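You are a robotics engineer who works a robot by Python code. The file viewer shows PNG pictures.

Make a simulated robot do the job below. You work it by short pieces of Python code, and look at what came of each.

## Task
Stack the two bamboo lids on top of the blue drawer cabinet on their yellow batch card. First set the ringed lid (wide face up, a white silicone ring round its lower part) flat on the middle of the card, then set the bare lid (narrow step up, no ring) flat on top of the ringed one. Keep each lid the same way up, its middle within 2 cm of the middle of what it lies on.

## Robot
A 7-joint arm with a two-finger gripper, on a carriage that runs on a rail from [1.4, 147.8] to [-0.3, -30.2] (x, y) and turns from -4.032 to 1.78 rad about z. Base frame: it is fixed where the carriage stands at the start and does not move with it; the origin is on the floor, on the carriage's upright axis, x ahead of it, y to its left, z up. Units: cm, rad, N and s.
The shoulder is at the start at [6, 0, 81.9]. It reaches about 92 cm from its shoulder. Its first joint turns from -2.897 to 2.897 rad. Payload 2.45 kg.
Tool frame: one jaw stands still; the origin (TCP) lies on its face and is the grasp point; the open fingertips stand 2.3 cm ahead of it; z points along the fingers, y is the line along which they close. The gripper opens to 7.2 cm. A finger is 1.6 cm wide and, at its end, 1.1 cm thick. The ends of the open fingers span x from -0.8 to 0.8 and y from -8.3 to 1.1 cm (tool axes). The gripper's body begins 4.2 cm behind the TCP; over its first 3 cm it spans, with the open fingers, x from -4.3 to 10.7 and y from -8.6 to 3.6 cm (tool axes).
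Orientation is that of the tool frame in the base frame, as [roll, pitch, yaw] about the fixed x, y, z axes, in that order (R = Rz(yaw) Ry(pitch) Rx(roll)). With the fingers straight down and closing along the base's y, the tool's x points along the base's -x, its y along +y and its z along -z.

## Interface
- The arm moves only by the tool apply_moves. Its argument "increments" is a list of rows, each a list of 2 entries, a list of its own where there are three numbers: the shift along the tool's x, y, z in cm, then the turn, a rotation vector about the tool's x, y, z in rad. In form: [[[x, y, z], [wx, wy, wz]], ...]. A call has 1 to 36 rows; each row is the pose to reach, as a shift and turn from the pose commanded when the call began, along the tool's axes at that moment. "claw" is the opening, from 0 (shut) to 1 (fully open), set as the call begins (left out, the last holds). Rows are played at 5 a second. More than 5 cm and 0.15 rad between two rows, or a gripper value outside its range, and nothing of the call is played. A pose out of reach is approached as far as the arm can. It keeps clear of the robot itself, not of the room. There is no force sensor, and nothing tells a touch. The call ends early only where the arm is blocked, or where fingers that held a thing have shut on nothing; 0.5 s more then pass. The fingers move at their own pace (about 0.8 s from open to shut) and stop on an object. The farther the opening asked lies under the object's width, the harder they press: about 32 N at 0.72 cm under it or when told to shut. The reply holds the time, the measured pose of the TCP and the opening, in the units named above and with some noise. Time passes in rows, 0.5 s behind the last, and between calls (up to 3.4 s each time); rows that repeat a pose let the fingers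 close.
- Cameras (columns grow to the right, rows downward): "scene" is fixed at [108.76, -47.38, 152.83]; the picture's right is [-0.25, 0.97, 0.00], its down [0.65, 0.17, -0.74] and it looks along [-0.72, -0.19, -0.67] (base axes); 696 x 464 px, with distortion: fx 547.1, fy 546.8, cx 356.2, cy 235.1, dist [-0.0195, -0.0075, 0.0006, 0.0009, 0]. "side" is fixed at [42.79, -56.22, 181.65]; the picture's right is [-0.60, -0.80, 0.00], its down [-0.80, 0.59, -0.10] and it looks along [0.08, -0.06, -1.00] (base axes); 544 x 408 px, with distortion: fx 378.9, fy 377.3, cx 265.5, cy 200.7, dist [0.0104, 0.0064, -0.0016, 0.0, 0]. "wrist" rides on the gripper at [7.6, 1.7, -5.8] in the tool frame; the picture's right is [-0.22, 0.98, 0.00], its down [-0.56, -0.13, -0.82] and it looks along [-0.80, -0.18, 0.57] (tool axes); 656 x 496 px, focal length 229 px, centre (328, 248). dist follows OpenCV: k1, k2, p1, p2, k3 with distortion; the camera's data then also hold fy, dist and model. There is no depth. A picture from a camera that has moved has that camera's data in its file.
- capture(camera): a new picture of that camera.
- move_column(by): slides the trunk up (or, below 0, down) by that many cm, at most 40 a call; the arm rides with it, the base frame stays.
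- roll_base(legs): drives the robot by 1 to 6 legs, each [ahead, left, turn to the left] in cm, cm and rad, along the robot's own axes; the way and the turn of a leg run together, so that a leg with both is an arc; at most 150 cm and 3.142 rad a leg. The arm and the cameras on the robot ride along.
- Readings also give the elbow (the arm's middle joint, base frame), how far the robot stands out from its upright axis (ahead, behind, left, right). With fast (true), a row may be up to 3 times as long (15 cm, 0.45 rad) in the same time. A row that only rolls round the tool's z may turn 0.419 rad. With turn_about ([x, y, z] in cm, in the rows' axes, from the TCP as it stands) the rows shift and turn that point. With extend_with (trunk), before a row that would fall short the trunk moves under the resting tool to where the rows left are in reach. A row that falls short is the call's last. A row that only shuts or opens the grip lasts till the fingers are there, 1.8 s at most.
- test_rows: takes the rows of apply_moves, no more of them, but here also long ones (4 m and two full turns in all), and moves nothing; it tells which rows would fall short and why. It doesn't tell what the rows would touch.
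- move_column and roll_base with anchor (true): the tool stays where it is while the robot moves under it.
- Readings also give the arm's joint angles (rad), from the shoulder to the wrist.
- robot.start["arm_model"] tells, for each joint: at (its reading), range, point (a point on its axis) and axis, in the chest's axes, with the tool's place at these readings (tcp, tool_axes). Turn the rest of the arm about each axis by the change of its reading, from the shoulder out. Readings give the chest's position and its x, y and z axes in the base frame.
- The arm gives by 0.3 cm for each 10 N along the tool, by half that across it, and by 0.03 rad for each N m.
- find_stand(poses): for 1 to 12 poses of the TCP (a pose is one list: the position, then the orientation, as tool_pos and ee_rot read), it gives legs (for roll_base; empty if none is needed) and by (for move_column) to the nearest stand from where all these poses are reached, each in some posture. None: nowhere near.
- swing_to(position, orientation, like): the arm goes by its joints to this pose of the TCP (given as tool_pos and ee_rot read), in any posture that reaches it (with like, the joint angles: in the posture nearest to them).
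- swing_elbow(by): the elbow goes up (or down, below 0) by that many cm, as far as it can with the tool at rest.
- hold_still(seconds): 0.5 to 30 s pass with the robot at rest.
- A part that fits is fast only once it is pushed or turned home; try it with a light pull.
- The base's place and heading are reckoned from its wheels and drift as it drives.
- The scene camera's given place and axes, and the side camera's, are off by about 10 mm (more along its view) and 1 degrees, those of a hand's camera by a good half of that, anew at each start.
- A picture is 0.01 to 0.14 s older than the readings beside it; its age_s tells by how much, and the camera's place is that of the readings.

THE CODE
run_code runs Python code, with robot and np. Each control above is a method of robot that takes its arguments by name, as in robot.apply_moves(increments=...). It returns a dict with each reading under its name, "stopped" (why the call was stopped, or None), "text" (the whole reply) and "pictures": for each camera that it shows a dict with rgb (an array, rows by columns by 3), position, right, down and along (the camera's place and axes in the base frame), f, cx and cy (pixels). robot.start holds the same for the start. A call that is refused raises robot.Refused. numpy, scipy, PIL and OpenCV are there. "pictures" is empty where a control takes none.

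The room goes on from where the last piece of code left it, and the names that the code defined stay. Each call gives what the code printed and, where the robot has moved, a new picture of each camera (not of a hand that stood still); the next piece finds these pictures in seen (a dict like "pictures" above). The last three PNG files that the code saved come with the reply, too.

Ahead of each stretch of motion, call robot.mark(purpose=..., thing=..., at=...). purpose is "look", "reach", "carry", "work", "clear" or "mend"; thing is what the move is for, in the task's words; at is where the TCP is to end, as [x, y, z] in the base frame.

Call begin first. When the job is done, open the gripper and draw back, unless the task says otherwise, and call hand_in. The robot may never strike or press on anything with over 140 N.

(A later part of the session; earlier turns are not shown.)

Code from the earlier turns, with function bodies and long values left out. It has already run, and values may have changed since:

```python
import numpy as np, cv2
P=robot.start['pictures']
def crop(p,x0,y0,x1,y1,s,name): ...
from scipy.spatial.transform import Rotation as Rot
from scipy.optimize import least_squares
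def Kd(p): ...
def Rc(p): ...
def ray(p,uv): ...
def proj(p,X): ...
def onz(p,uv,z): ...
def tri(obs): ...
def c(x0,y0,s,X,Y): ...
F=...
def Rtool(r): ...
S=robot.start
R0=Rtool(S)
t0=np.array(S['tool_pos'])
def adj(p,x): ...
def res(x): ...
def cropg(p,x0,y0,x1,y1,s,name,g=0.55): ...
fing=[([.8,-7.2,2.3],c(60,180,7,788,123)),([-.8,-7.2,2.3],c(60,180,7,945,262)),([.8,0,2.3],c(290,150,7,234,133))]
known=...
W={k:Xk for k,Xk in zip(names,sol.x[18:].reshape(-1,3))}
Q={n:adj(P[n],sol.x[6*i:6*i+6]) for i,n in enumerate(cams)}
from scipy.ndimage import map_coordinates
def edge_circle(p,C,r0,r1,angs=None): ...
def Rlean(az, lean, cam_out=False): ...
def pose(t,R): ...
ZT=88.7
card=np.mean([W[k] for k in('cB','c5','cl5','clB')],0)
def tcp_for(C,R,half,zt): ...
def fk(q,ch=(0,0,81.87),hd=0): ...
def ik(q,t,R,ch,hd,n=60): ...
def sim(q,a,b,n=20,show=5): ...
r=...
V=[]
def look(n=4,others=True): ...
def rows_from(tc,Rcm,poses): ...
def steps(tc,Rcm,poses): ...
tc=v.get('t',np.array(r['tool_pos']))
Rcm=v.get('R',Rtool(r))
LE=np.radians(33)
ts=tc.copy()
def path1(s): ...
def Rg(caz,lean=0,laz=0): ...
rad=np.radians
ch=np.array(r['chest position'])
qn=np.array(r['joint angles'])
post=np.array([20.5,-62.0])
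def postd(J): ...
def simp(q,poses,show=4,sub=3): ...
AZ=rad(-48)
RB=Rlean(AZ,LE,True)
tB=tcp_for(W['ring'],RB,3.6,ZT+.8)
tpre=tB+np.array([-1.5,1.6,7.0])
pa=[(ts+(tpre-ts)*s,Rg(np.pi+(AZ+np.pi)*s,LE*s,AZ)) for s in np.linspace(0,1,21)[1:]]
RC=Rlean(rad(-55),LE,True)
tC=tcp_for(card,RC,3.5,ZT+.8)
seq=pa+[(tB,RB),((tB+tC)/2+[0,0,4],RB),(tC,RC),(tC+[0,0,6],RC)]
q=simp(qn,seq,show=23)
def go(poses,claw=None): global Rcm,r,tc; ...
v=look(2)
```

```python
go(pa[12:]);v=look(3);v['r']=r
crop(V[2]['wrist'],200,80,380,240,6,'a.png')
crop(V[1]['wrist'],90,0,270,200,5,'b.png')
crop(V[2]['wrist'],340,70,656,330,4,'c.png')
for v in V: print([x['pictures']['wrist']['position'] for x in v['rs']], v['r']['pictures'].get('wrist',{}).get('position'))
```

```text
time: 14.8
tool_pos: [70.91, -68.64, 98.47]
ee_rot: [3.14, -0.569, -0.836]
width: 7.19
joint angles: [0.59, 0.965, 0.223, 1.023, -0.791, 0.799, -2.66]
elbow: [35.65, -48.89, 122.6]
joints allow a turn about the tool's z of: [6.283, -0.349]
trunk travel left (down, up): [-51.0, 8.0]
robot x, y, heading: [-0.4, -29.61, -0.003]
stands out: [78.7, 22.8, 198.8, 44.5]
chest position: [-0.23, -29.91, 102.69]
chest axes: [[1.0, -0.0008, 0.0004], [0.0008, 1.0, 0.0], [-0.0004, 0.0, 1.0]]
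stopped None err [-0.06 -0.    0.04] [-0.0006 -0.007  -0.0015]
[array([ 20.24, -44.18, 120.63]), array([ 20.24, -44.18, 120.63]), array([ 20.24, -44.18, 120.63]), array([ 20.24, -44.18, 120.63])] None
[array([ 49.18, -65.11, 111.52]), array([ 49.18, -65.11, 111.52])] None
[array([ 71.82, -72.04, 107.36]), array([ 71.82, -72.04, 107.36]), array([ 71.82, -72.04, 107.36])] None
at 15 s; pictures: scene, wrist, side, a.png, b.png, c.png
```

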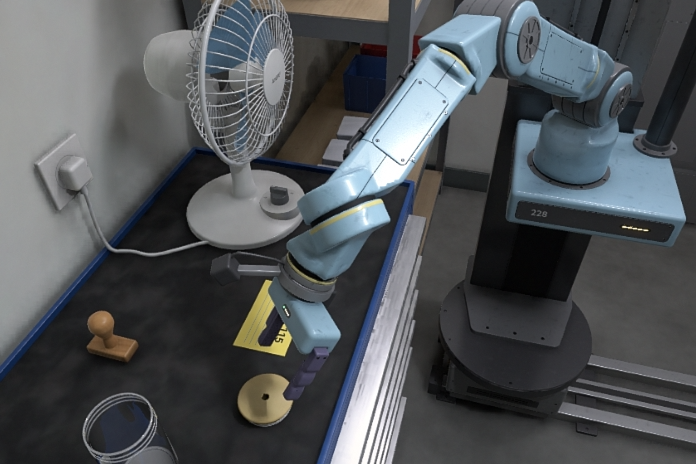

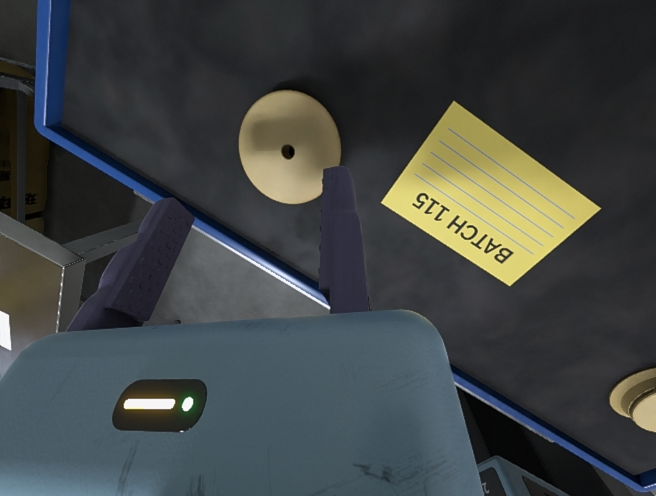

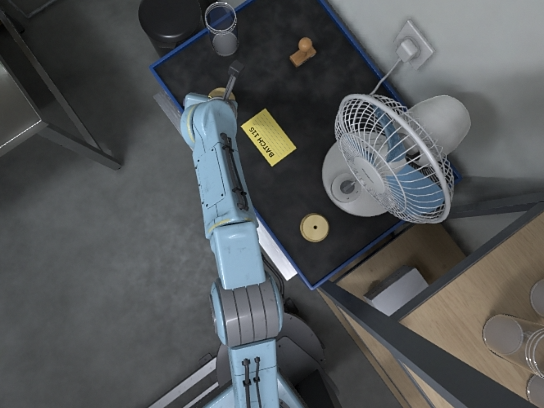

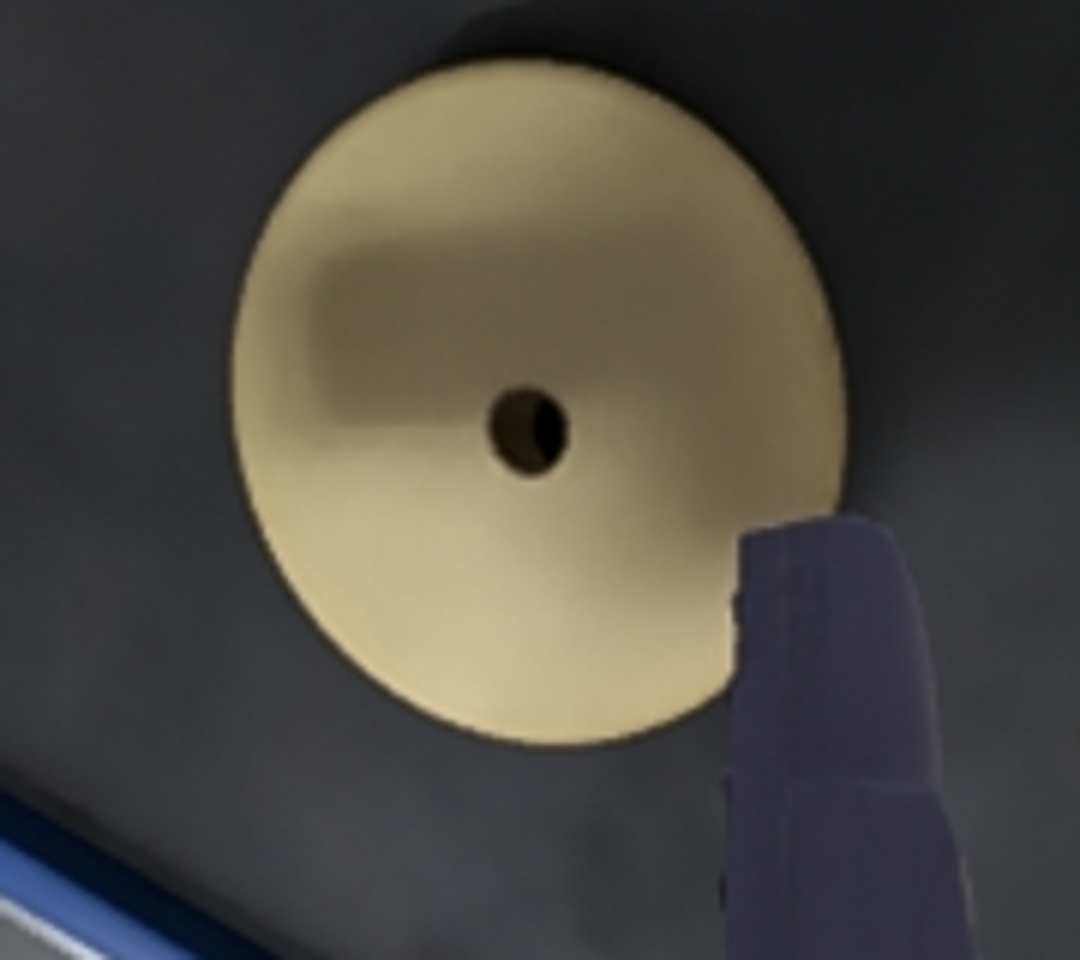

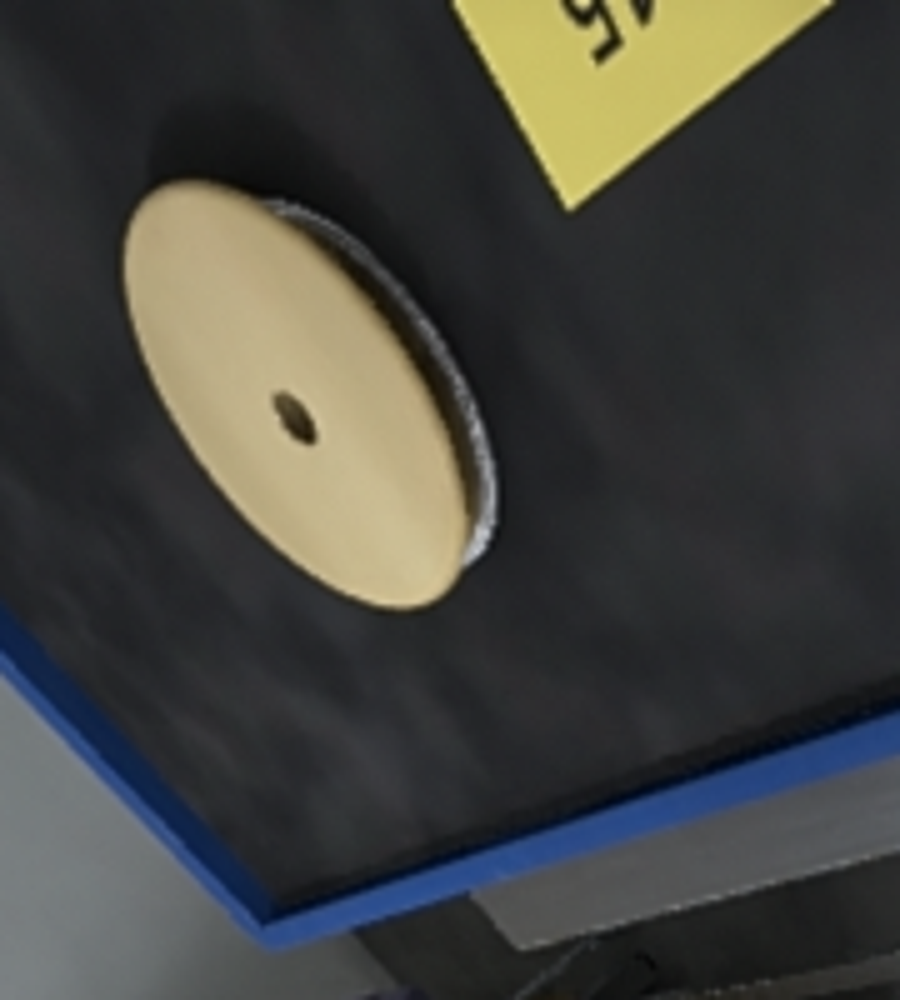

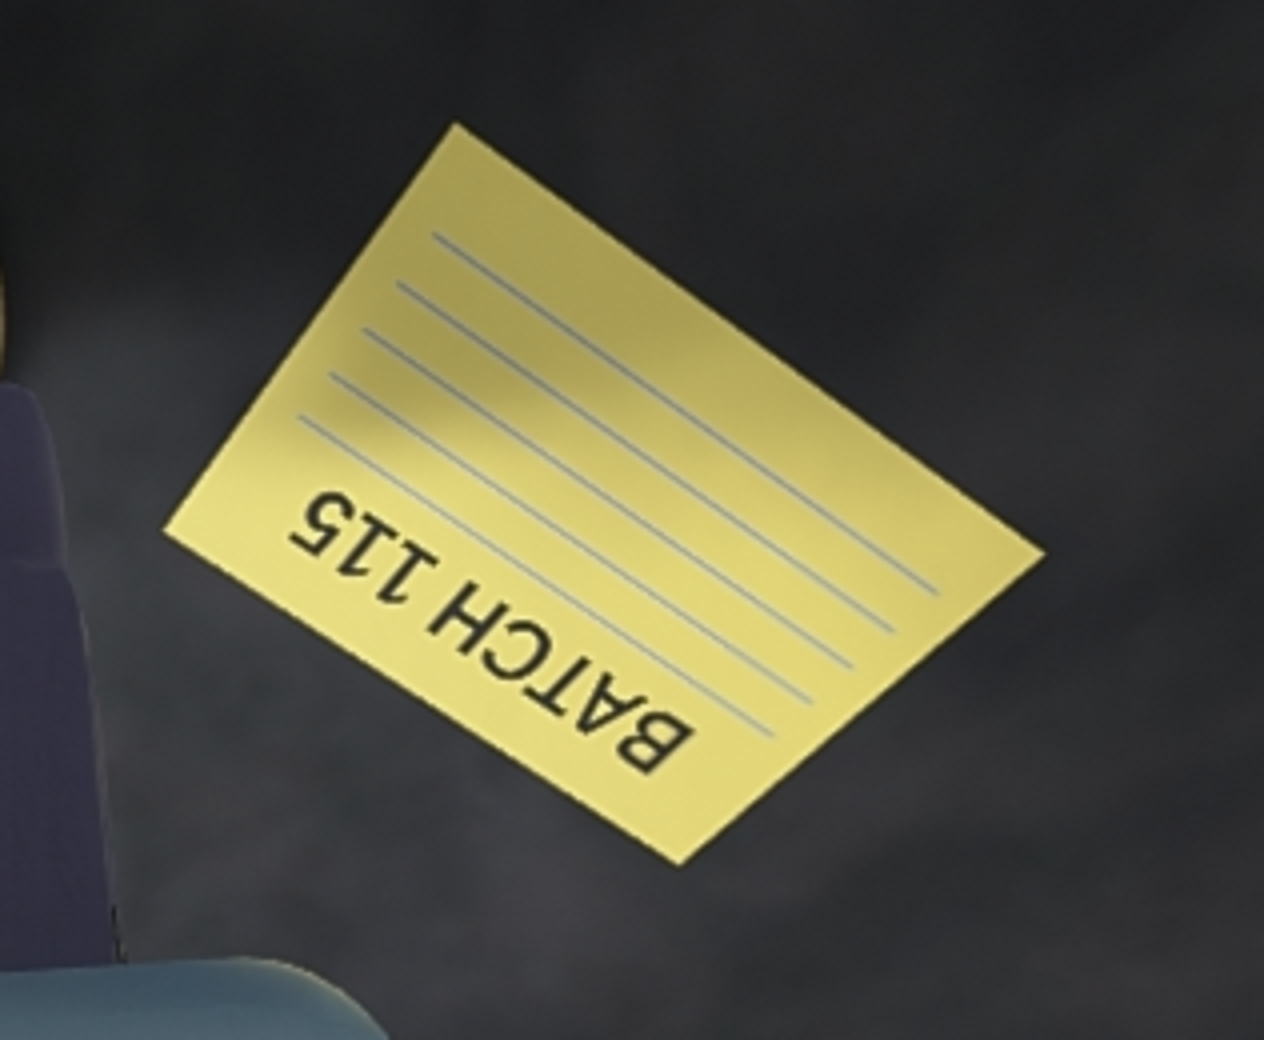

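```python
Ls=[(S,P['wrist'])]+[(v['r'],v['wrist']) for v in V]
ct=np.array([Rtool(a).T@(p['position']-a['tool_pos']) for a,p in Ls]);print(ct)
CT=ct.mean(0);CR=Rot.from_matrix([Rtool(a).T@Rc(p) for a,p in Ls]).mean().as_matrix()
def toolof(p):
    R=Rot.from_matrix(Rc(p)@CR.T).as_matrix();return p['position']-R@CT,R
def card_corners(p,init):
    g=p['rgb'][:,:,:2].astype(float).mean(2);lines=[]
    for i in range(4):
        a,b=np.array(init[i]),np.array(init[(i+1)%4]);d=(b-a)/np.linalg.norm(b-a);n=np.array([-d[1],d[0]]);e=[]
        for s in np.linspace(.12,.88,40):
            o=np.linspace(-2.5,2.5,101);uv=a+(b-a)*s+np.outer(o,n);w=map_coordinates(g,[uv[:,1]-.5,uv[:,0]-.5],order=1)
            h=(w[0]+w[-1])/2;e.append(uv[np.argmin(abs(w-h))])
        e=np.array(e);m=e.mean(0);nn=np.linalg.svd(e-m)[2][1];lines.append(np.r_[nn,-nn@m])
    out=[]
    for i in range(4):
        x=np.cross(lines[i-1],lines[i]);out.append(x[:2]/x[2])
    return out
def hole(p,uv,rr):
    g=p['rgb'][:,:,:2].astype(float).mean(2);yy,xx=np.mgrid[:g.shape[0],:g.shape[1]]+.5
    for _ in range(3):
        d=np.hypot(xx-uv[0],yy-uv[1]);bg=np.median(g[(d>rr)&(d<rr+1)]);w=np.clip((bg*.85-g)/(bg*.4),0,1)*(d<rr)
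        uv=np.array([(w*xx).sum(),(w*yy).sum()])/w.sum()
    return uv
CK=['cB','c5','cl5','clB']
views={'scene':P['scene'],'side':P['side'],'w0':V[0]['wrist'],'w1':V[1]['wrist'],'w2':V[2]['wrist']}
G={k:{n:uv for n,uv in F[k].items() if n!='wrist'} for k in F}
for n in('scene','side'):
    for k,uv in zip(CK,card_corners(P[n],[F[k][n] for k in CK])): print(n,k,np.round(uv-G[k][n],2));G[k][n]=uv
for k,uv in zip(CK,card_corners(views['w0'],[F[k]['wrist'] for k in CK])): G[k]['w0']=uv;print('w0',k,np.round(uv-F[k]['wrist'],2))
for k,uv in zip(CK,card_corners(views['w2'],[c(340,70,4,*x) for x in((680,867),(162,531),(455,121),(1047,553))])): G[k]['w2']=uv
G['c5']['w1']=c(90,0,5,570,213)
G['ring']['w0']=hole(views['w0'],F['ring']['wrist'],3);G['bare']['w0']=hole(views['w0'],F['bare']['wrist'],5)
G['ring']['w1']=hole(views['w1'],c(90,0,5,296,418),8);G['ring']['w2']=c(200,80,6,529,431)
G['corner']['w0']=F['corner']['wrist']+G['bare']['w0']-F['bare']['wrist']
G['hand2']=dict(w1=c(90,0,5,521,949),side=c(130,0,3,69,290))
G['corner2']=dict(w1=c(90,0,5,268,930),side=c(130,0,3,66,203),w2=np.array([39.5,127.5]))
print(G['ring'])
def BA(fs=1.0,verbose=True):
    global Wq,Qv,HE
    names=list(G);wv=[n for n in views if n[0]=='w'];nw=len(wv)
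    X0=np.array([tri([(views[n],uv) for n,uv in G[k].items()])[0] for k in names])
    def cams_(x):
        Qv={'scene':adj(views['scene'],x[:6]),'side':adj(views['side'],x[6:12])}
        for i,n in enumerate(wv): Qv[n]=adj(views[n],x[12:18]+x[18+6*i:24+6*i])
        return Qv
    tt,RR=toolof(views['w0'])
    def res(x):
        Qv=cams_(x);X=x[18+6*nw:].reshape(-1,3);r=[]
        for k,Xk in zip(names,X):
            s=0.3 if k in['ring','bare']+CK else 1.5
            for n,uv in G[k].items(): r+=list((proj(Qv[n],Xk)[0]-uv)/s)
        for n,Xk,uv in known[:2]: r+=list((proj(Qv[n],Xk)[0]-uv)/1.5)
        pw=adj(views['w0'],x[12:18])
        for Xk,uv in fing: r+=list((proj(pw,tt+RR@Xk)[0]-uv)/fs)
        for i,s in enumerate([1,1,.7]): r+=list(x[6*i:6*i+3]/(np.array([.7,.7,1.2])*s))+list(x[6*i+3:6*i+6]/(.011*s))
        for i in range(nw): r+=list(x[18+6*i:21+6*i]/.04)+list(x[21+6*i:24+6*i]/.0015)
        z=X[2:6,2];r+=list((z-z.mean())/.02)
        return np.array(r)
    s=least_squares(res,np.r_[np.zeros(18+6*nw),X0.ravel()])
    Wq=dict(zip(names,s.x[18+6*nw:].reshape(-1,3)));Qv=cams_(s.x);HE=s.x[12:18]
    print('cost',s.cost);print(np.round(s.x[:18+6*nw].reshape(-1,6),3))
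    for k in ['ring','bare']+CK: print(k,np.round(Wq[k],2))
    pw=adj(views['w0'],HE);print('fing',[np.round(proj(pw,tt+RR@Xk)[0]-uv,1) for Xk,uv in fing],'cam',RR.T@(pw['position']-tt))
    for n in Qv:
        x,_,f=edge_circle(Qv[n],Wq['ring'],3.1,3.9);print(n,np.round(x,2),'D',round(2*x[2],2),len(f))
np.set_printoptions(suppress=True,linewidth=150)
BA(50);BA(1)
```

```text
[[ 7.56794248  1.86407847 -5.65812319]
 [ 7.54146988  1.80885276 -5.72798252]
 [ 7.31868192  1.72507735 -5.76841426]
 [ 7.42902658  1.61352986 -5.7988176 ]]
scene cB [0.22 0.44]
scene c5 [-0.34 -0.46]
scene cl5 [0.06 0.25]
scene clB [0.21 0.44]
side cB [-0.1  -0.34]
side c5 [ 0.25 -0.32]
side cl5 [-0.16  0.09]
side clB [-0.2  -0.14]
w0 cB [-0.34  0.24]
w0 c5 [-0.06 -0.21]
w0 cl5 [-0.59 -0.47]
w0 clB [-0.26 -0.43]
{'scene': array([265.44444444, 396.88888889]), 'side': array([221.  , 101.25]), 'w0': array([286.93358779, 277.72977099]), 'w1': array([149.1577515,  83.8669757]), 'w2': array([288.16666667, 151.83333333])}
cost 11.688463241228902
[[-0.693  0.484  1.236 -0.007 -0.005 -0.003]
 [ 0.634 -0.295  0.734  0.001  0.009 -0.002]
 [-0.21   0.327  1.059 -0.005 -0.    -0.004]
 [-0.017  0.008  0.003 -0.    -0.001 -0.   ]
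 [ 0.02   0.005  0.008 -0.001  0.     0.   ]
 [-0.005 -0.011 -0.009  0.     0.    -0.   ]]
ring [ 75.56 -68.77  90.41]
bare [ 37.09 -68.54  90.58]
cB [ 55.25 -69.26  88.76]
c5 [ 68.14 -69.13  88.77]
cl5 [ 68.2  -76.81  88.77]
clB [ 55.32 -76.98  88.76]
fing [array([0.7, 3.7]), array([1.9, 6.3]), array([3.7, 4.1])] cam [ 6.48099782  1.31817863 -5.39776483]
scene [ 75.59 -68.71   3.49] D 6.98 72
side [ 75.5  -68.74   3.51] D 7.01 72
w0 [ 75.51 -68.76   3.54] D 7.07 71
w1 [ 75.42 -68.72   3.48] D 6.96 70
w2 [ 75.51 -68.78   3.47] D 6.94 67
cost 15.853331572119155
[[-0.594  0.325  1.625 -0.007 -0.006 -0.001]
 [ 0.665 -0.238  0.904  0.001  0.009 -0.002]
 [-0.029  0.589  0.916 -0.003 -0.003 -0.004]
 [-0.02   0.003  0.004  0.    -0.001  0.   ]
 [ 0.018 -0.002  0.004 -0.     0.     0.   ]
 [-0.016 -0.005 -0.008  0.     0.    -0.   ]]
ring [ 75.33 -68.73  90.68]
bare [ 37.05 -68.48  90.8 ]
cB [ 55.13 -69.2   89.02]
c5 [ 67.94 -69.08  89.02]
cl5 [ 68.   -76.73  89.02]
clB [ 55.19 -76.88  89.01]
fing [array([-0.2, -0.8]), array([0.8, 2.1]), array([-0. , -0.7])] cam [ 6.40812407  1.48741797 -5.694303  ]
scene [ 75.37 -68.66   3.47] D 6.94 72
side [ 75.27 -68.69   3.49] D 6.98 72
w0 [ 75.27 -68.7    3.53] D 7.05 71
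w1 [ 75.21 -68.68   3.48] D 6.97 70
w2 [ 75.29 -68.73   3.46] D 6.92 67
at 15 s; pictures: none, as the robot has not moved
```

```python
ZT=89.0
ring=np.array([75.30,-68.73,90.68])
tt,RR=toolof(V[2]['wrist']);off=tt-tc;print('off',off,Rot.from_matrix(Rcm.T@RR).as_rotvec())
dB=np.array([np.cos(AZ),np.sin(AZ),0])
tG=np.array([ring[0],ring[1],90.5])-RR@np.array([0,-3.6,1.47])-off
print(tG,tc)
tS=tG-2.2*dB+[0,0,.7]
def ease(n): 
    s=np.linspace(0,1,n+1)[1:];return s*s*(3-2*s)
robot.mark(purpose='reach',thing='ringed lid',at=[float(v) for v in tG])
go([(tc+(tS-tc)*s,RB) for s in ease(6)]);v=look(3);v['r']=r
cropg(v['wrist'],130,70,400,290,4,'a.png',.8)
cropg(v['scene'],210,350,330,450,8,'b.png',.8)
```

```text
off [0.00221237 0.13352398 0.07063663] [-0.00158691 -0.00650619 -0.00080973]
[ 72.0934344  -70.68134421  91.67377085] [ 70.97323771 -68.63852196  98.42894231]
time: 16.3
tool_pos: [70.63, -69.07, 92.36]
ee_rot: [-3.14, -0.571, -0.839]
width: 7.19
joint angles: [0.586, 1.025, 0.188, 1.084, -0.799, 0.658, -2.548]
elbow: [36.84, -49.5, 120.29]
joints allow a turn about the tool's z of: [6.283, -0.524]
trunk travel left (down, up): [-51.0, 8.0]
robot x, y, heading: [-0.4, -29.61, -0.003]
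stands out: [78.3, 22.8, 198.8, 44.9]
chest position: [-0.19, -29.91, 102.69]
chest axes: [[1.0, -0.0008, -0.0001], [0.0008, 1.0, 0.0], [0.0001, 0.0, 1.0]]
stopped None err [ 0.01 -0.02 -0.01] [ 0.0009 -0.005   0.001 ]
at 16 s; pictures: scene, wrist, side, a.png, b.png
```

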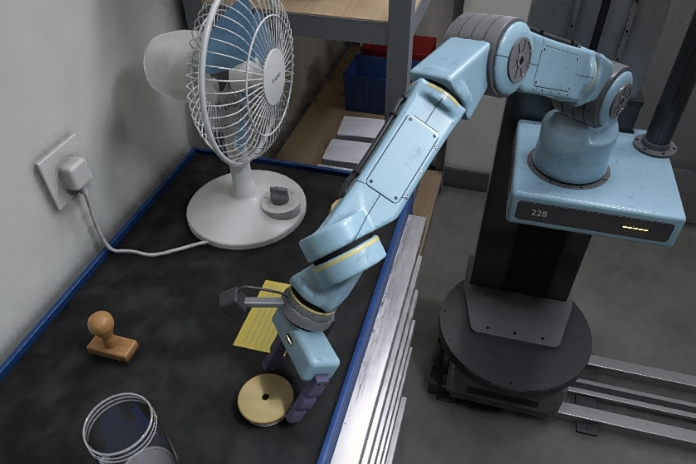

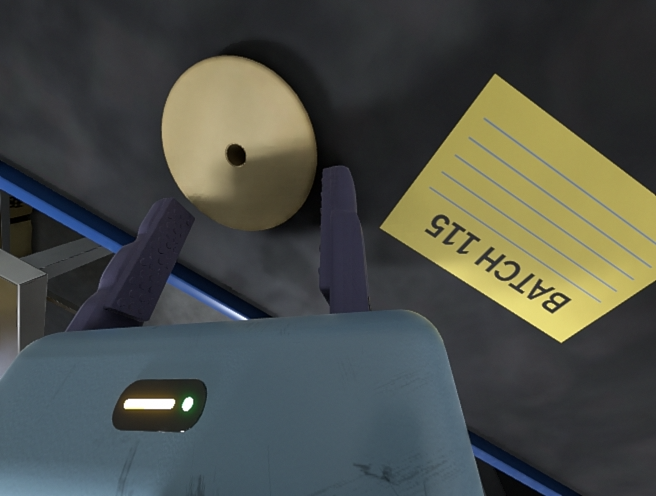

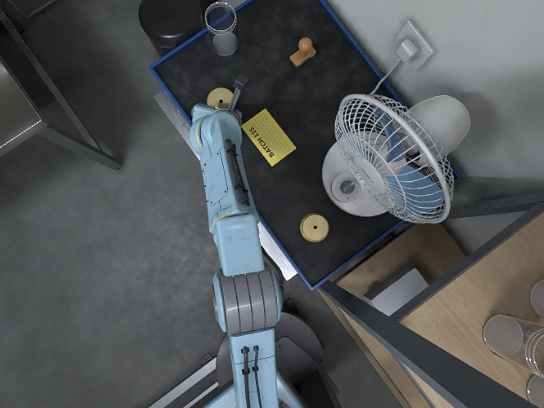

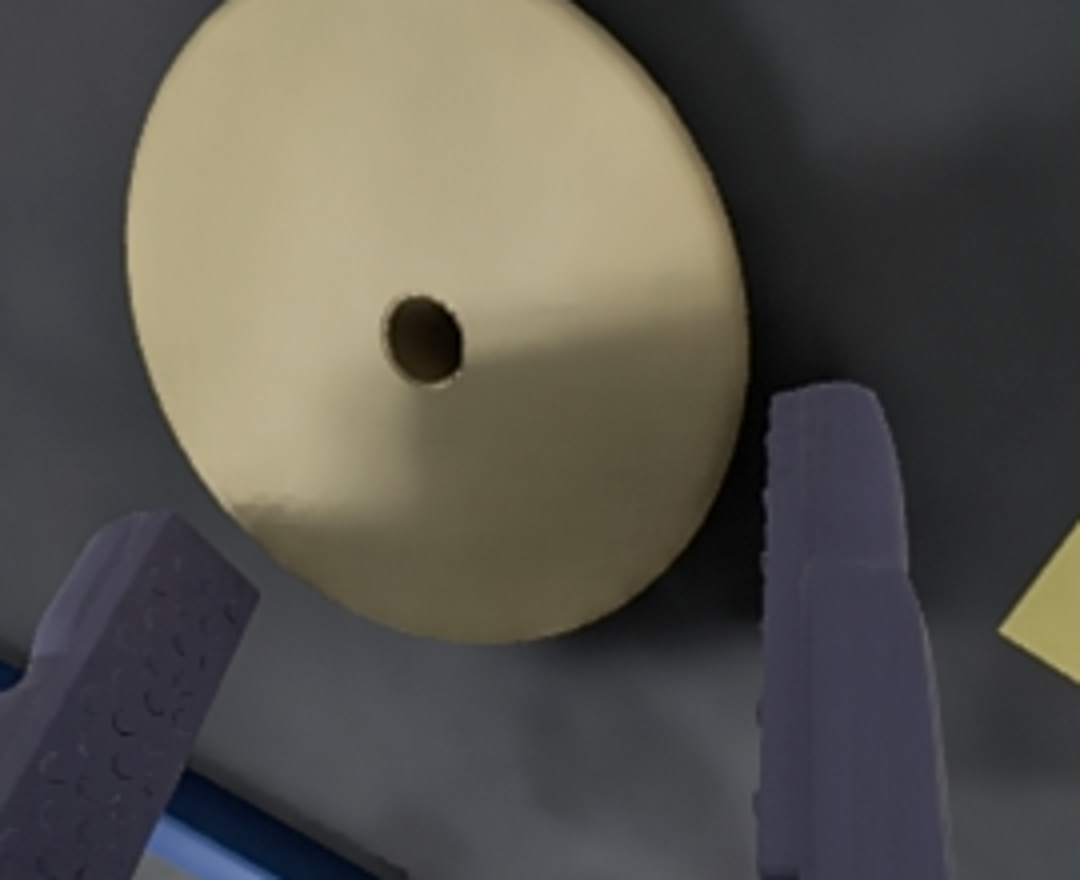

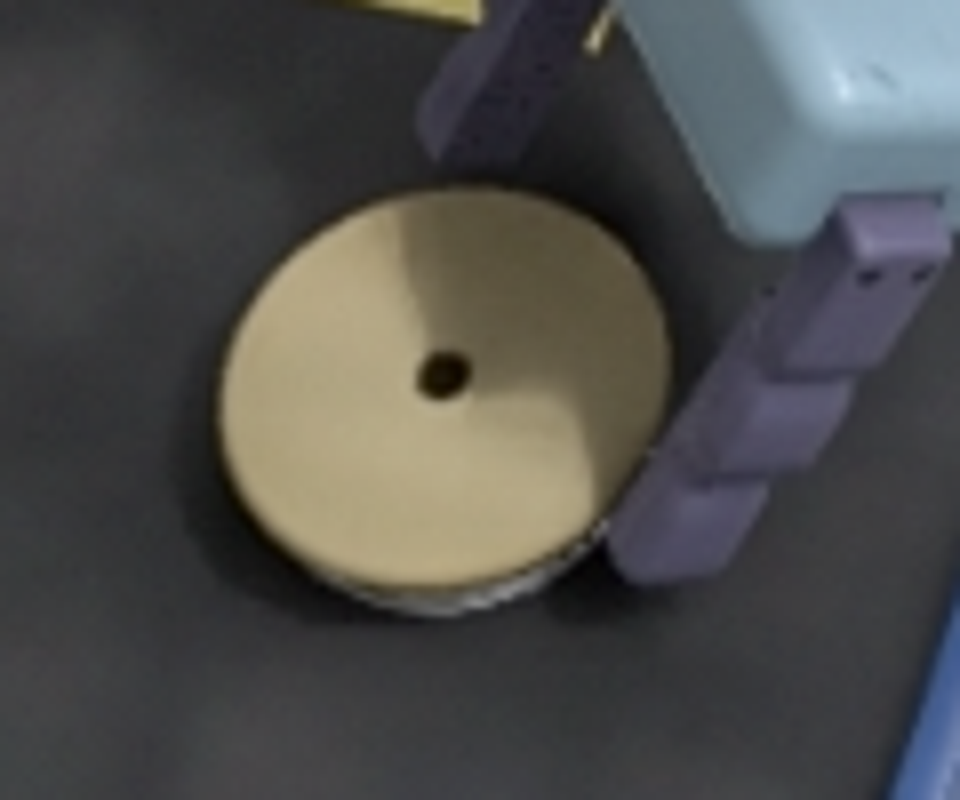

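```python
views['w3']=V[3]['wrist']
G['ring']['w3']=c(130,70,4,424,340)
cc=card_corners(views['w3'],[(561.5,343.5),(379.5,227.5),(495.5,73.5),(692,239.5)]);print(cc)
G['c5']['w3']=cc[1];G['cB']['w3']=np.array([561.5,343.5]);G['cl5']['w3']=np.array([495.5,73.5])
BA(1)
p=adj(views['w3'],HE);tt,RR=toolof(views['w3']);print('off',tt-tc)
for dz in(0,-.15,-.3):
    x,_,f=edge_circle(p,Wq['ring']+[0,0,dz],3.2,3.8);print(x,np.round(RR.T@(np.r_[x[:2],Wq['ring'][2]+dz]-tt),2))
for X,uv in fing:
    o,d=ray(p,uv);o=RR.T@(o-tt);d=RR.T@d;print(X,o+d*(2.3-o[2])/d[2])
print((proj(Qv['scene'],[tt+RR@X for X in([.8,0,2.3],[-.8,0,2.3],[.8,-7.2,2.3],[.8,-8.1,2.3],[-.8,-8.1,2.3])])-[210,350])*8)
print('low tip',tt+RR@[-.8,0,2.3],tt+RR@[-.8,-7.2,2.3])
```

```text
[array([563.06614772, 344.17734408]), array([379.44484699, 227.80982583]), array([496.35899547,  71.53562376]), array([692.55086899, 240.45815733])]
cost 31.78864297063442
[[-0.675  0.501  1.396 -0.006 -0.005 -0.002]
 [ 0.721 -0.224  0.712  0.     0.008 -0.002]
 [-0.006  0.62   0.859 -0.001 -0.002 -0.004]
 [-0.022 -0.004 -0.001  0.    -0.002  0.   ]
 [ 0.04   0.003  0.023 -0.001  0.001  0.001]
 [-0.047 -0.074  0.084  0.001 -0.001 -0.001]
 [ 0.025  0.05  -0.12   0.     0.001  0.   ]]
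ring [ 75.43 -68.76  90.5 ]
bare [ 36.99 -68.51  90.68]
cB [ 55.12 -69.24  88.83]
c5 [ 68.   -69.13  88.83]
cl5 [ 68.05 -76.8   88.83]
clB [ 55.18 -76.95  88.83]
fing [array([ 0.1, -0.6]), array([0.9, 2.2]), array([-0.7, -0.4])] cam [ 6.43181846  1.51612244 -5.7522454 ]
scene [ 75.46 -68.7    3.48] D 6.96 72
side [ 75.36 -68.73   3.5 ] D 7.01 72
w0 [ 75.33 -68.73   3.53] D 7.06 71
w1 [ 75.31 -68.72   3.51] D 7.02 70
w2 [ 75.39 -68.75   3.49] D 6.98 67
w3 [ 75.35 -68.79   3.44] D 6.87 57
off [ 0.04320121  0.16921086 -0.20380901]
[ 75.34043004 -68.79027428   3.39696789] [ 1.67 -3.53  3.06]
[ 75.40418844 -68.74918132   3.44919373] [ 1.6  -3.61  3.2 ]
[ 75.46685434 -68.70693715   3.49986575] [ 1.53 -3.68  3.33]
[0.8, -7.2, 2.3] [ 0.76753743 -7.23424501  2.3       ]
[-0.8, -7.2, 2.3] [-0.64532057 -7.13379512  2.3       ]
[0.8, 0, 2.3] [0.77678949 0.02279935 2.3       ]
[[433.14584033 165.20658759]
 [516.22490611 163.40940851]
 [597.81818661 524.66751783]
 [620.07995149 573.17743485]
 [706.8976236  564.95333182]]
low tip [ 71.04832623 -69.29877395  89.80247323] [ 76.39897192 -64.48104623  89.81197797]
at 16 s; pictures: none, as the robot has not moved
```

```python
def wcam(v):
    p=dict(v['wrist']);t=np.array(v['r']['tool_pos']);R=Rot.from_matrix([Rtool(v['r']),toolof(v['wrist'])[1]]).mean().as_matrix()
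    p['position']=t+R@CT;p['right'],p['down'],p['along']=(R@CR).T;return p
for i in range(4): views['w%d'%i]=wcam(V[i])
BA(1)
p=adj(views['w3'],HE);tt,RR=toolof(views['w3']);print('off',tt-tc)
for dz in(0,-.15,-.3):
    x,_,f=edge_circle(p,Wq['ring']+[0,0,dz],3.2,3.8);print(x,np.round(RR.T@(np.r_[x[:2],Wq['ring'][2]+dz]-tt),2))
print((proj(Qv['scene'],[tt+RR@X for X in([.8,0,2.3],[-.8,0,2.3],[.8,-7.2,2.3],[.8,-8.1,2.3],[-.8,-8.1,2.3])])-[210,350])*8)
print('low tip',tt+RR@[-.8,0,2.3],tt+RR@[-.8,-7.2,2.3])
```

```text
cost 21.51176005538237
[[-0.741  0.375  1.522 -0.007 -0.005 -0.   ]
 [ 0.709 -0.266  0.885  0.001  0.009 -0.001]
 [-0.005  0.619  0.908 -0.    -0.004 -0.004]
 [-0.021 -0.    -0.     0.    -0.001  0.   ]
 [ 0.025  0.006  0.015 -0.001  0.001  0.   ]
 [-0.054 -0.063  0.006  0.001 -0.001 -0.001]
 [ 0.038  0.051 -0.024 -0.     0.001  0.   ]]
ring [ 75.38 -68.9   90.57]
bare [ 37.03 -68.61  90.72]
cB [ 55.12 -69.36  88.89]
c5 [ 67.96 -69.26  88.89]
cl5 [ 68.01 -76.91  88.89]
clB [ 55.18 -77.05  88.89]
fing [array([-0.1, -0.8]), array([0.9, 2.1]), array([-0.3, -0.7])] cam [ 6.39318968  1.50899224 -5.72330061]
scene [ 75.42 -68.83   3.48] D 6.95 72
side [ 75.3  -68.87   3.49] D 6.99 72
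w0 [ 75.27 -68.87   3.53] D 7.06 71
w1 [ 75.25 -68.85   3.5 ] D 7.01 70
w2 [ 75.33 -68.89   3.48] D 6.95 67
w3 [ 75.31 -68.92   3.44] D 6.88 57
off [ 0.00865293 -0.0235744  -0.01377085]
[ 75.35410269 -68.93561701   3.42872833] [ 1.6  -3.6   3.17]
[ 75.41805931 -68.89344015   3.48039424] [ 1.53 -3.67  3.3 ]
[ 75.48195701 -68.85142699   3.53321139] [ 1.46 -3.75  3.43]
[[428.33675412 160.18555232]
 [511.73208545 158.2833925 ]
 [593.35331804 520.13638489]
 [615.6652086  568.72007454]
 [702.82648306 560.36192424]]
low tip [ 71.01369036 -69.4915884   89.99250239] [ 76.36525026 -64.67487636  90.00207876]
at 16 s; pictures: none, as the robot has not moved
```

```python
ZT=88.89
tG=tc+2.3*dB+[0,0,-.7]+RB@[0,-.02,0]
robot.mark(purpose='reach',thing='ringed lid',at=[float(v) for v in tG])
go([(tc+(tG-tc)*s,RB) for s in ease(6)]);v=look(1);v['r']=r
cropg(v['wrist'],130,70,400,330,4,'a.png',.8)
p=adj(wcam(v),HE);tt,RR=toolof(wcam(v))
x,_,f=edge_circle(p,Wq['ring']+[0,0,-.05],3.1,3.9);lt=RR.T@(np.r_[x[:2],Wq['ring'][2]-.15]-tt);print(x,lt)
if not r['stopped'] and abs(lt[0])<.35 and np.linalg.norm(np.array(r['tool_pos'])-tc)<.25:
    go([(tc,RB)]*2,claw=0.8);v=look(1);v['r']=r
    cropg(v['wrist'],130,70,400,330,4,'b.png',.8)
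cropg(v['scene'],210,350,330,450,8,'c.png',.8)
```

```text
time: 17.6
tool_pos: [72.22, -70.76, 91.74]
ee_rot: [-3.14, -0.571, -0.839]
width: 7.19
joint angles: [0.597, 1.105, 0.216, 0.93, -0.794, 0.735, -2.641]
elbow: [37.59, -50.55, 117.6]
joints allow a turn about the tool's z of: [6.283, -0.349]
trunk travel left (down, up): [-51.0, 8.0]
robot x, y, heading: [-0.4, -29.61, -0.003]
stands out: [79.9, 22.8, 198.8, 46.6]
chest position: [-0.19, -29.91, 102.69]
chest axes: [[1.0, -0.0008, -0.0001], [0.0008, 1.0, 0.0001], [0.0001, -0.0001, 1.0]]
stopped None err [ 0.04 -0.02  0.07] [ 0.0009 -0.005   0.001 ]
[ 75.46638674 -68.88497257   3.48746968] [-0.06182777 -3.66536204  1.53845426]
time: 18.6
tool_pos: [72.22, -70.81, 91.74]
ee_rot: [3.139, -0.578, -0.838]
width: 6.89
joint angles: [0.595, 1.105, 0.211, 0.934, -0.798, 0.728, -2.634]
elbow: [37.76, -50.63, 117.82]
joints allow a turn about the tool's z of: [6.283, -0.349]
trunk travel left (down, up): [-51.0, 8.0]
robot x, y, heading: [-0.4, -29.61, -0.003]
stands out: [79.6, 22.8, 198.8, 46.6]
chest position: [-0.2, -29.91, 102.69]
chest axes: [[1.0, -0.0008, 0.0], [0.0008, 1.0, 0.0], [0.0, 0.0, 1.0]]
stopped None err [ 0.04 -0.07  0.07] [-0.0027  0.002   0.0002]
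at 19 s; pictures: scene, wrist, side, a.png, b.png, c.png
```

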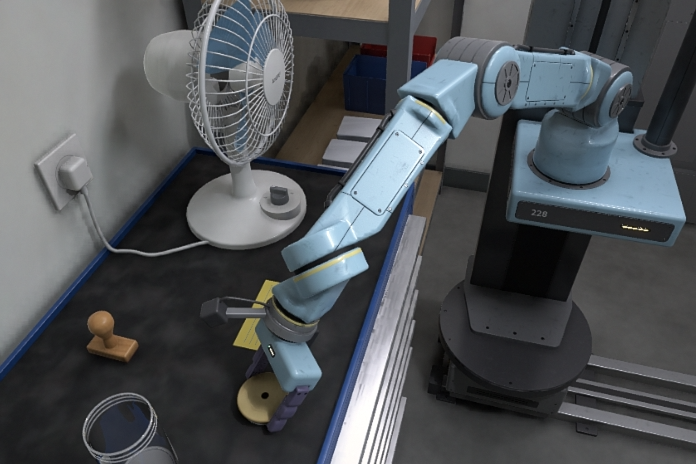

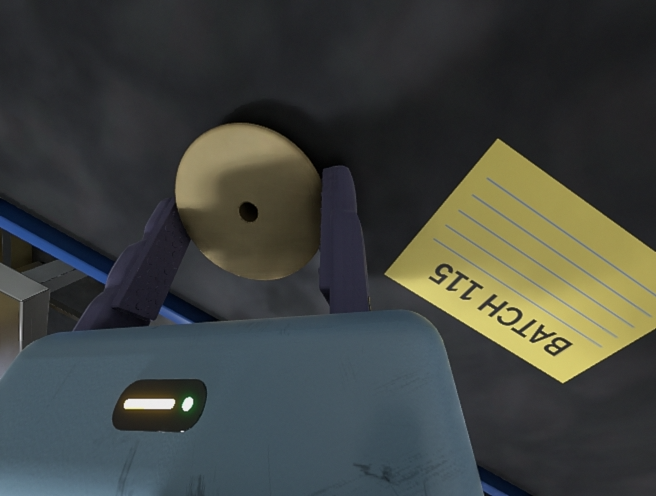

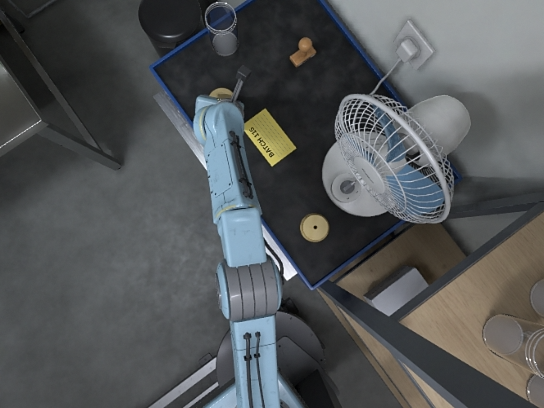

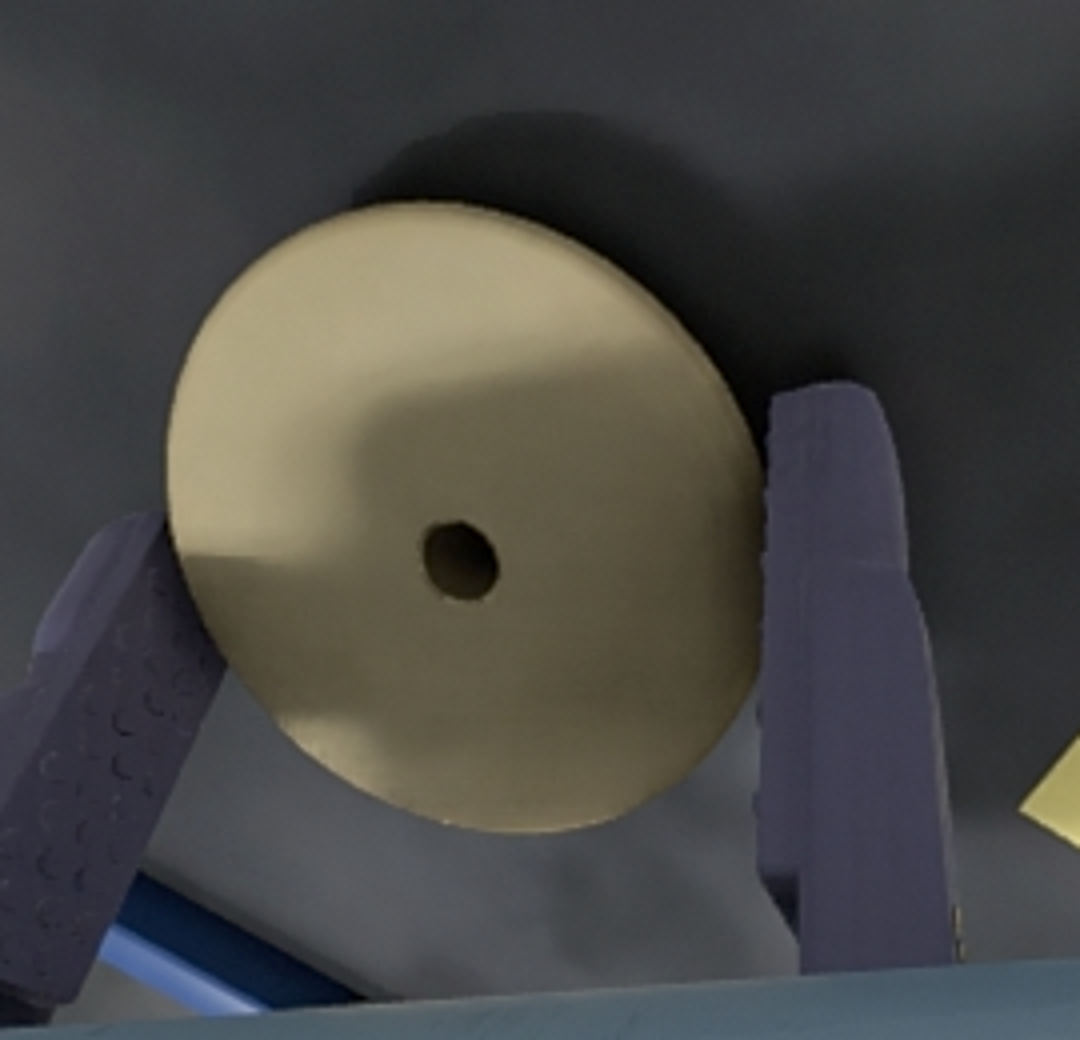

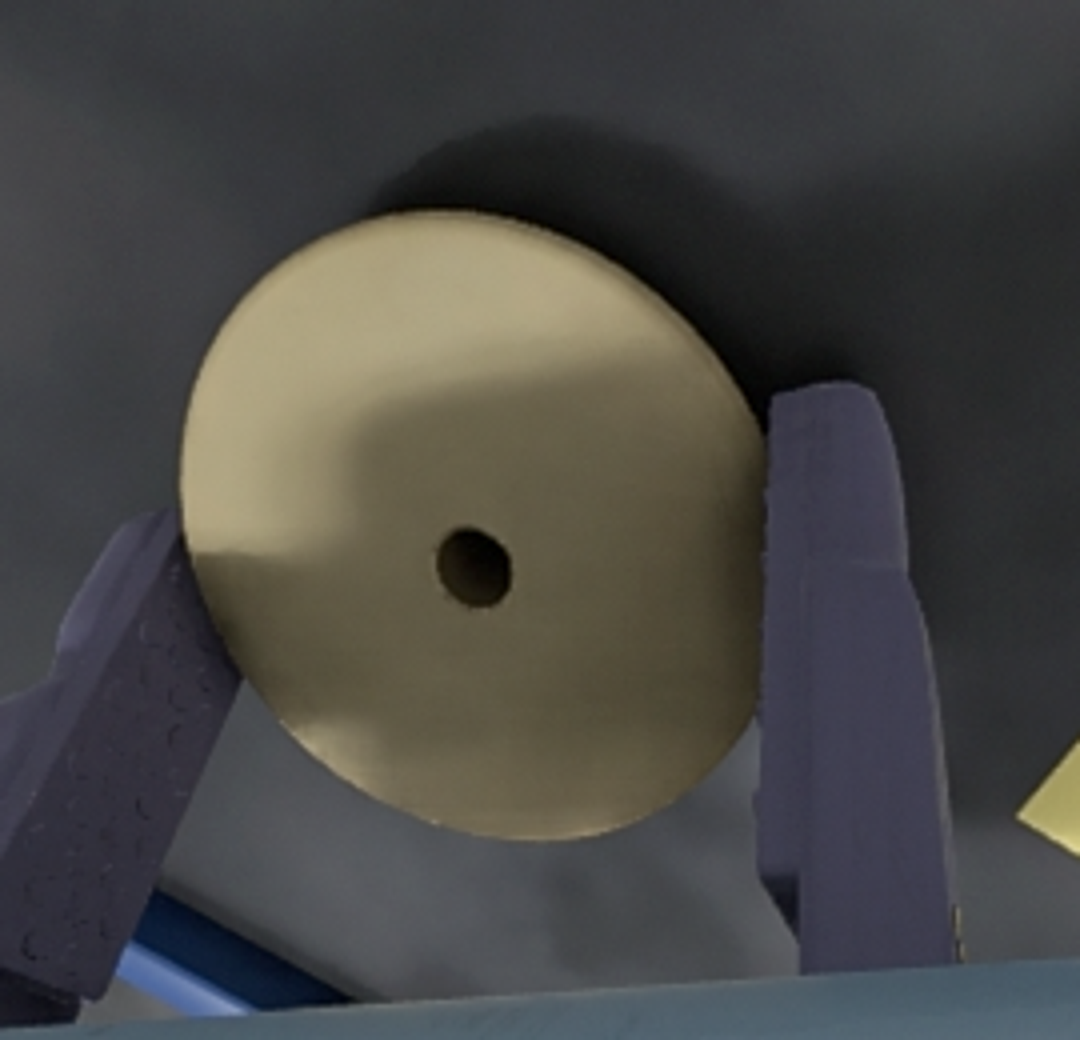

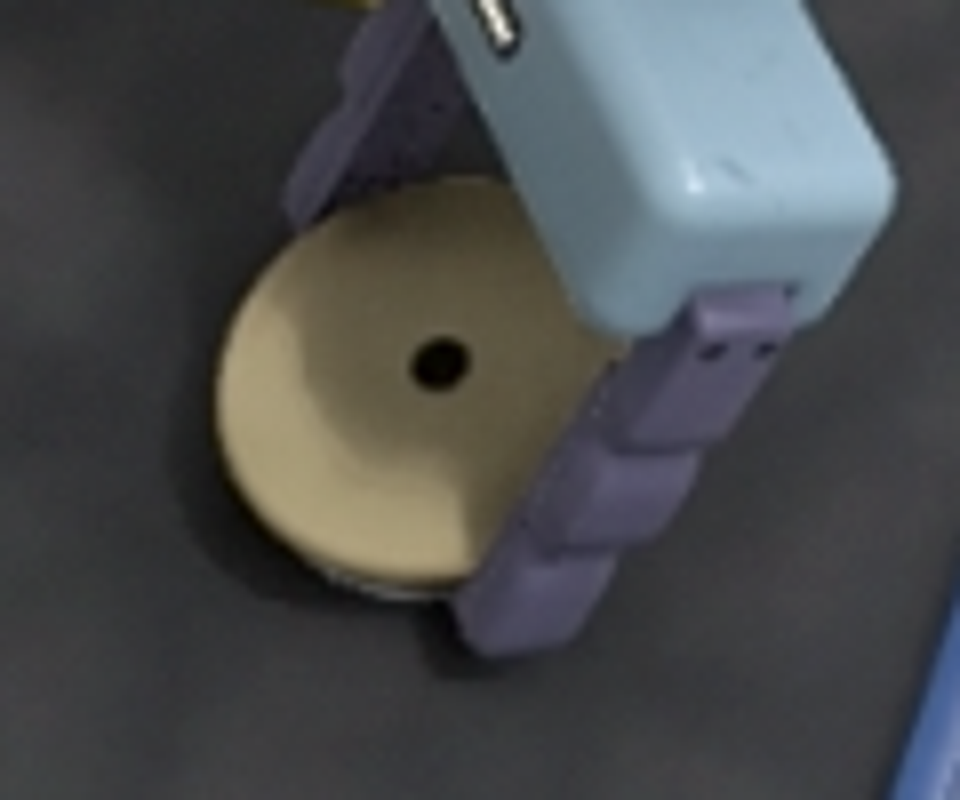

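```python
card=np.mean([Wq[k] for k in CK],0);print(card)
lt=np.array([-.1,-3.45,1.54])
C0=tc+RB@lt;C1=np.array([card[0],card[1],C0[2]+.08])
def bez(Pn,s):
    Pn=np.array(Pn,float)
    while len(Pn)>1: Pn=Pn[:-1]*(1-s)+Pn[1:]*s
    return Pn[0]
up=np.array([0,0,1.])
ps=[]
for s in ease(16):
    R=Rlean(rad(-48-14*(s*s*(3-2*s))),LE,True)
    ps.append((bez([C0,C0+3*up,C0+4.5*up,C1+4.5*up,C1+2.5*up,C1],s)-R@lt,R))
tr=robot.test_rows(increments=rows_from(tc,Rcm,ps))['text'];print(tr)
if 'every row' in tr:
    robot.mark(purpose='carry',thing='ringed lid',at=[float(v) for v in ps[-1][0]])
    go(ps);v=look(1);v['r']=r
    cropg(v['wrist'],90,50,450,340,3,'a.png',.8)
    cropg(v['scene'],210,250,340,370,8,'b.png',.8)
```

```text
[ 61.56844834 -73.14630369  88.88848814]
every row is in reach
time: 22.1
tool_pos: [58.16, -74.15, 91.82]
ee_rot: [3.141, -0.577, -1.077]
width: 6.89
joint angles: [0.637, 0.859, -0.002, 1.464, -0.808, 0.426, -2.208]
elbow: [32.46, -49.54, 126.34]
joints allow a turn about the tool's z of: [6.283, -1.047]
trunk travel left (down, up): [-51.0, 8.0]
robot x, y, heading: [-0.4, -29.61, -0.003]
stands out: [66.4, 22.8, 198.8, 49.8]
chest position: [-0.2, -29.91, 102.69]
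chest axes: [[1.0, -0.0008, 0.0], [0.0008, 1.0, 0.0], [0.0, 0.0, 1.0]]
stopped None err [-0.01 -0.05  0.07] [ 0.0022  0.001  -0.0043]
at 22 s; pictures: scene, wrist, side, a.png, b.png
```

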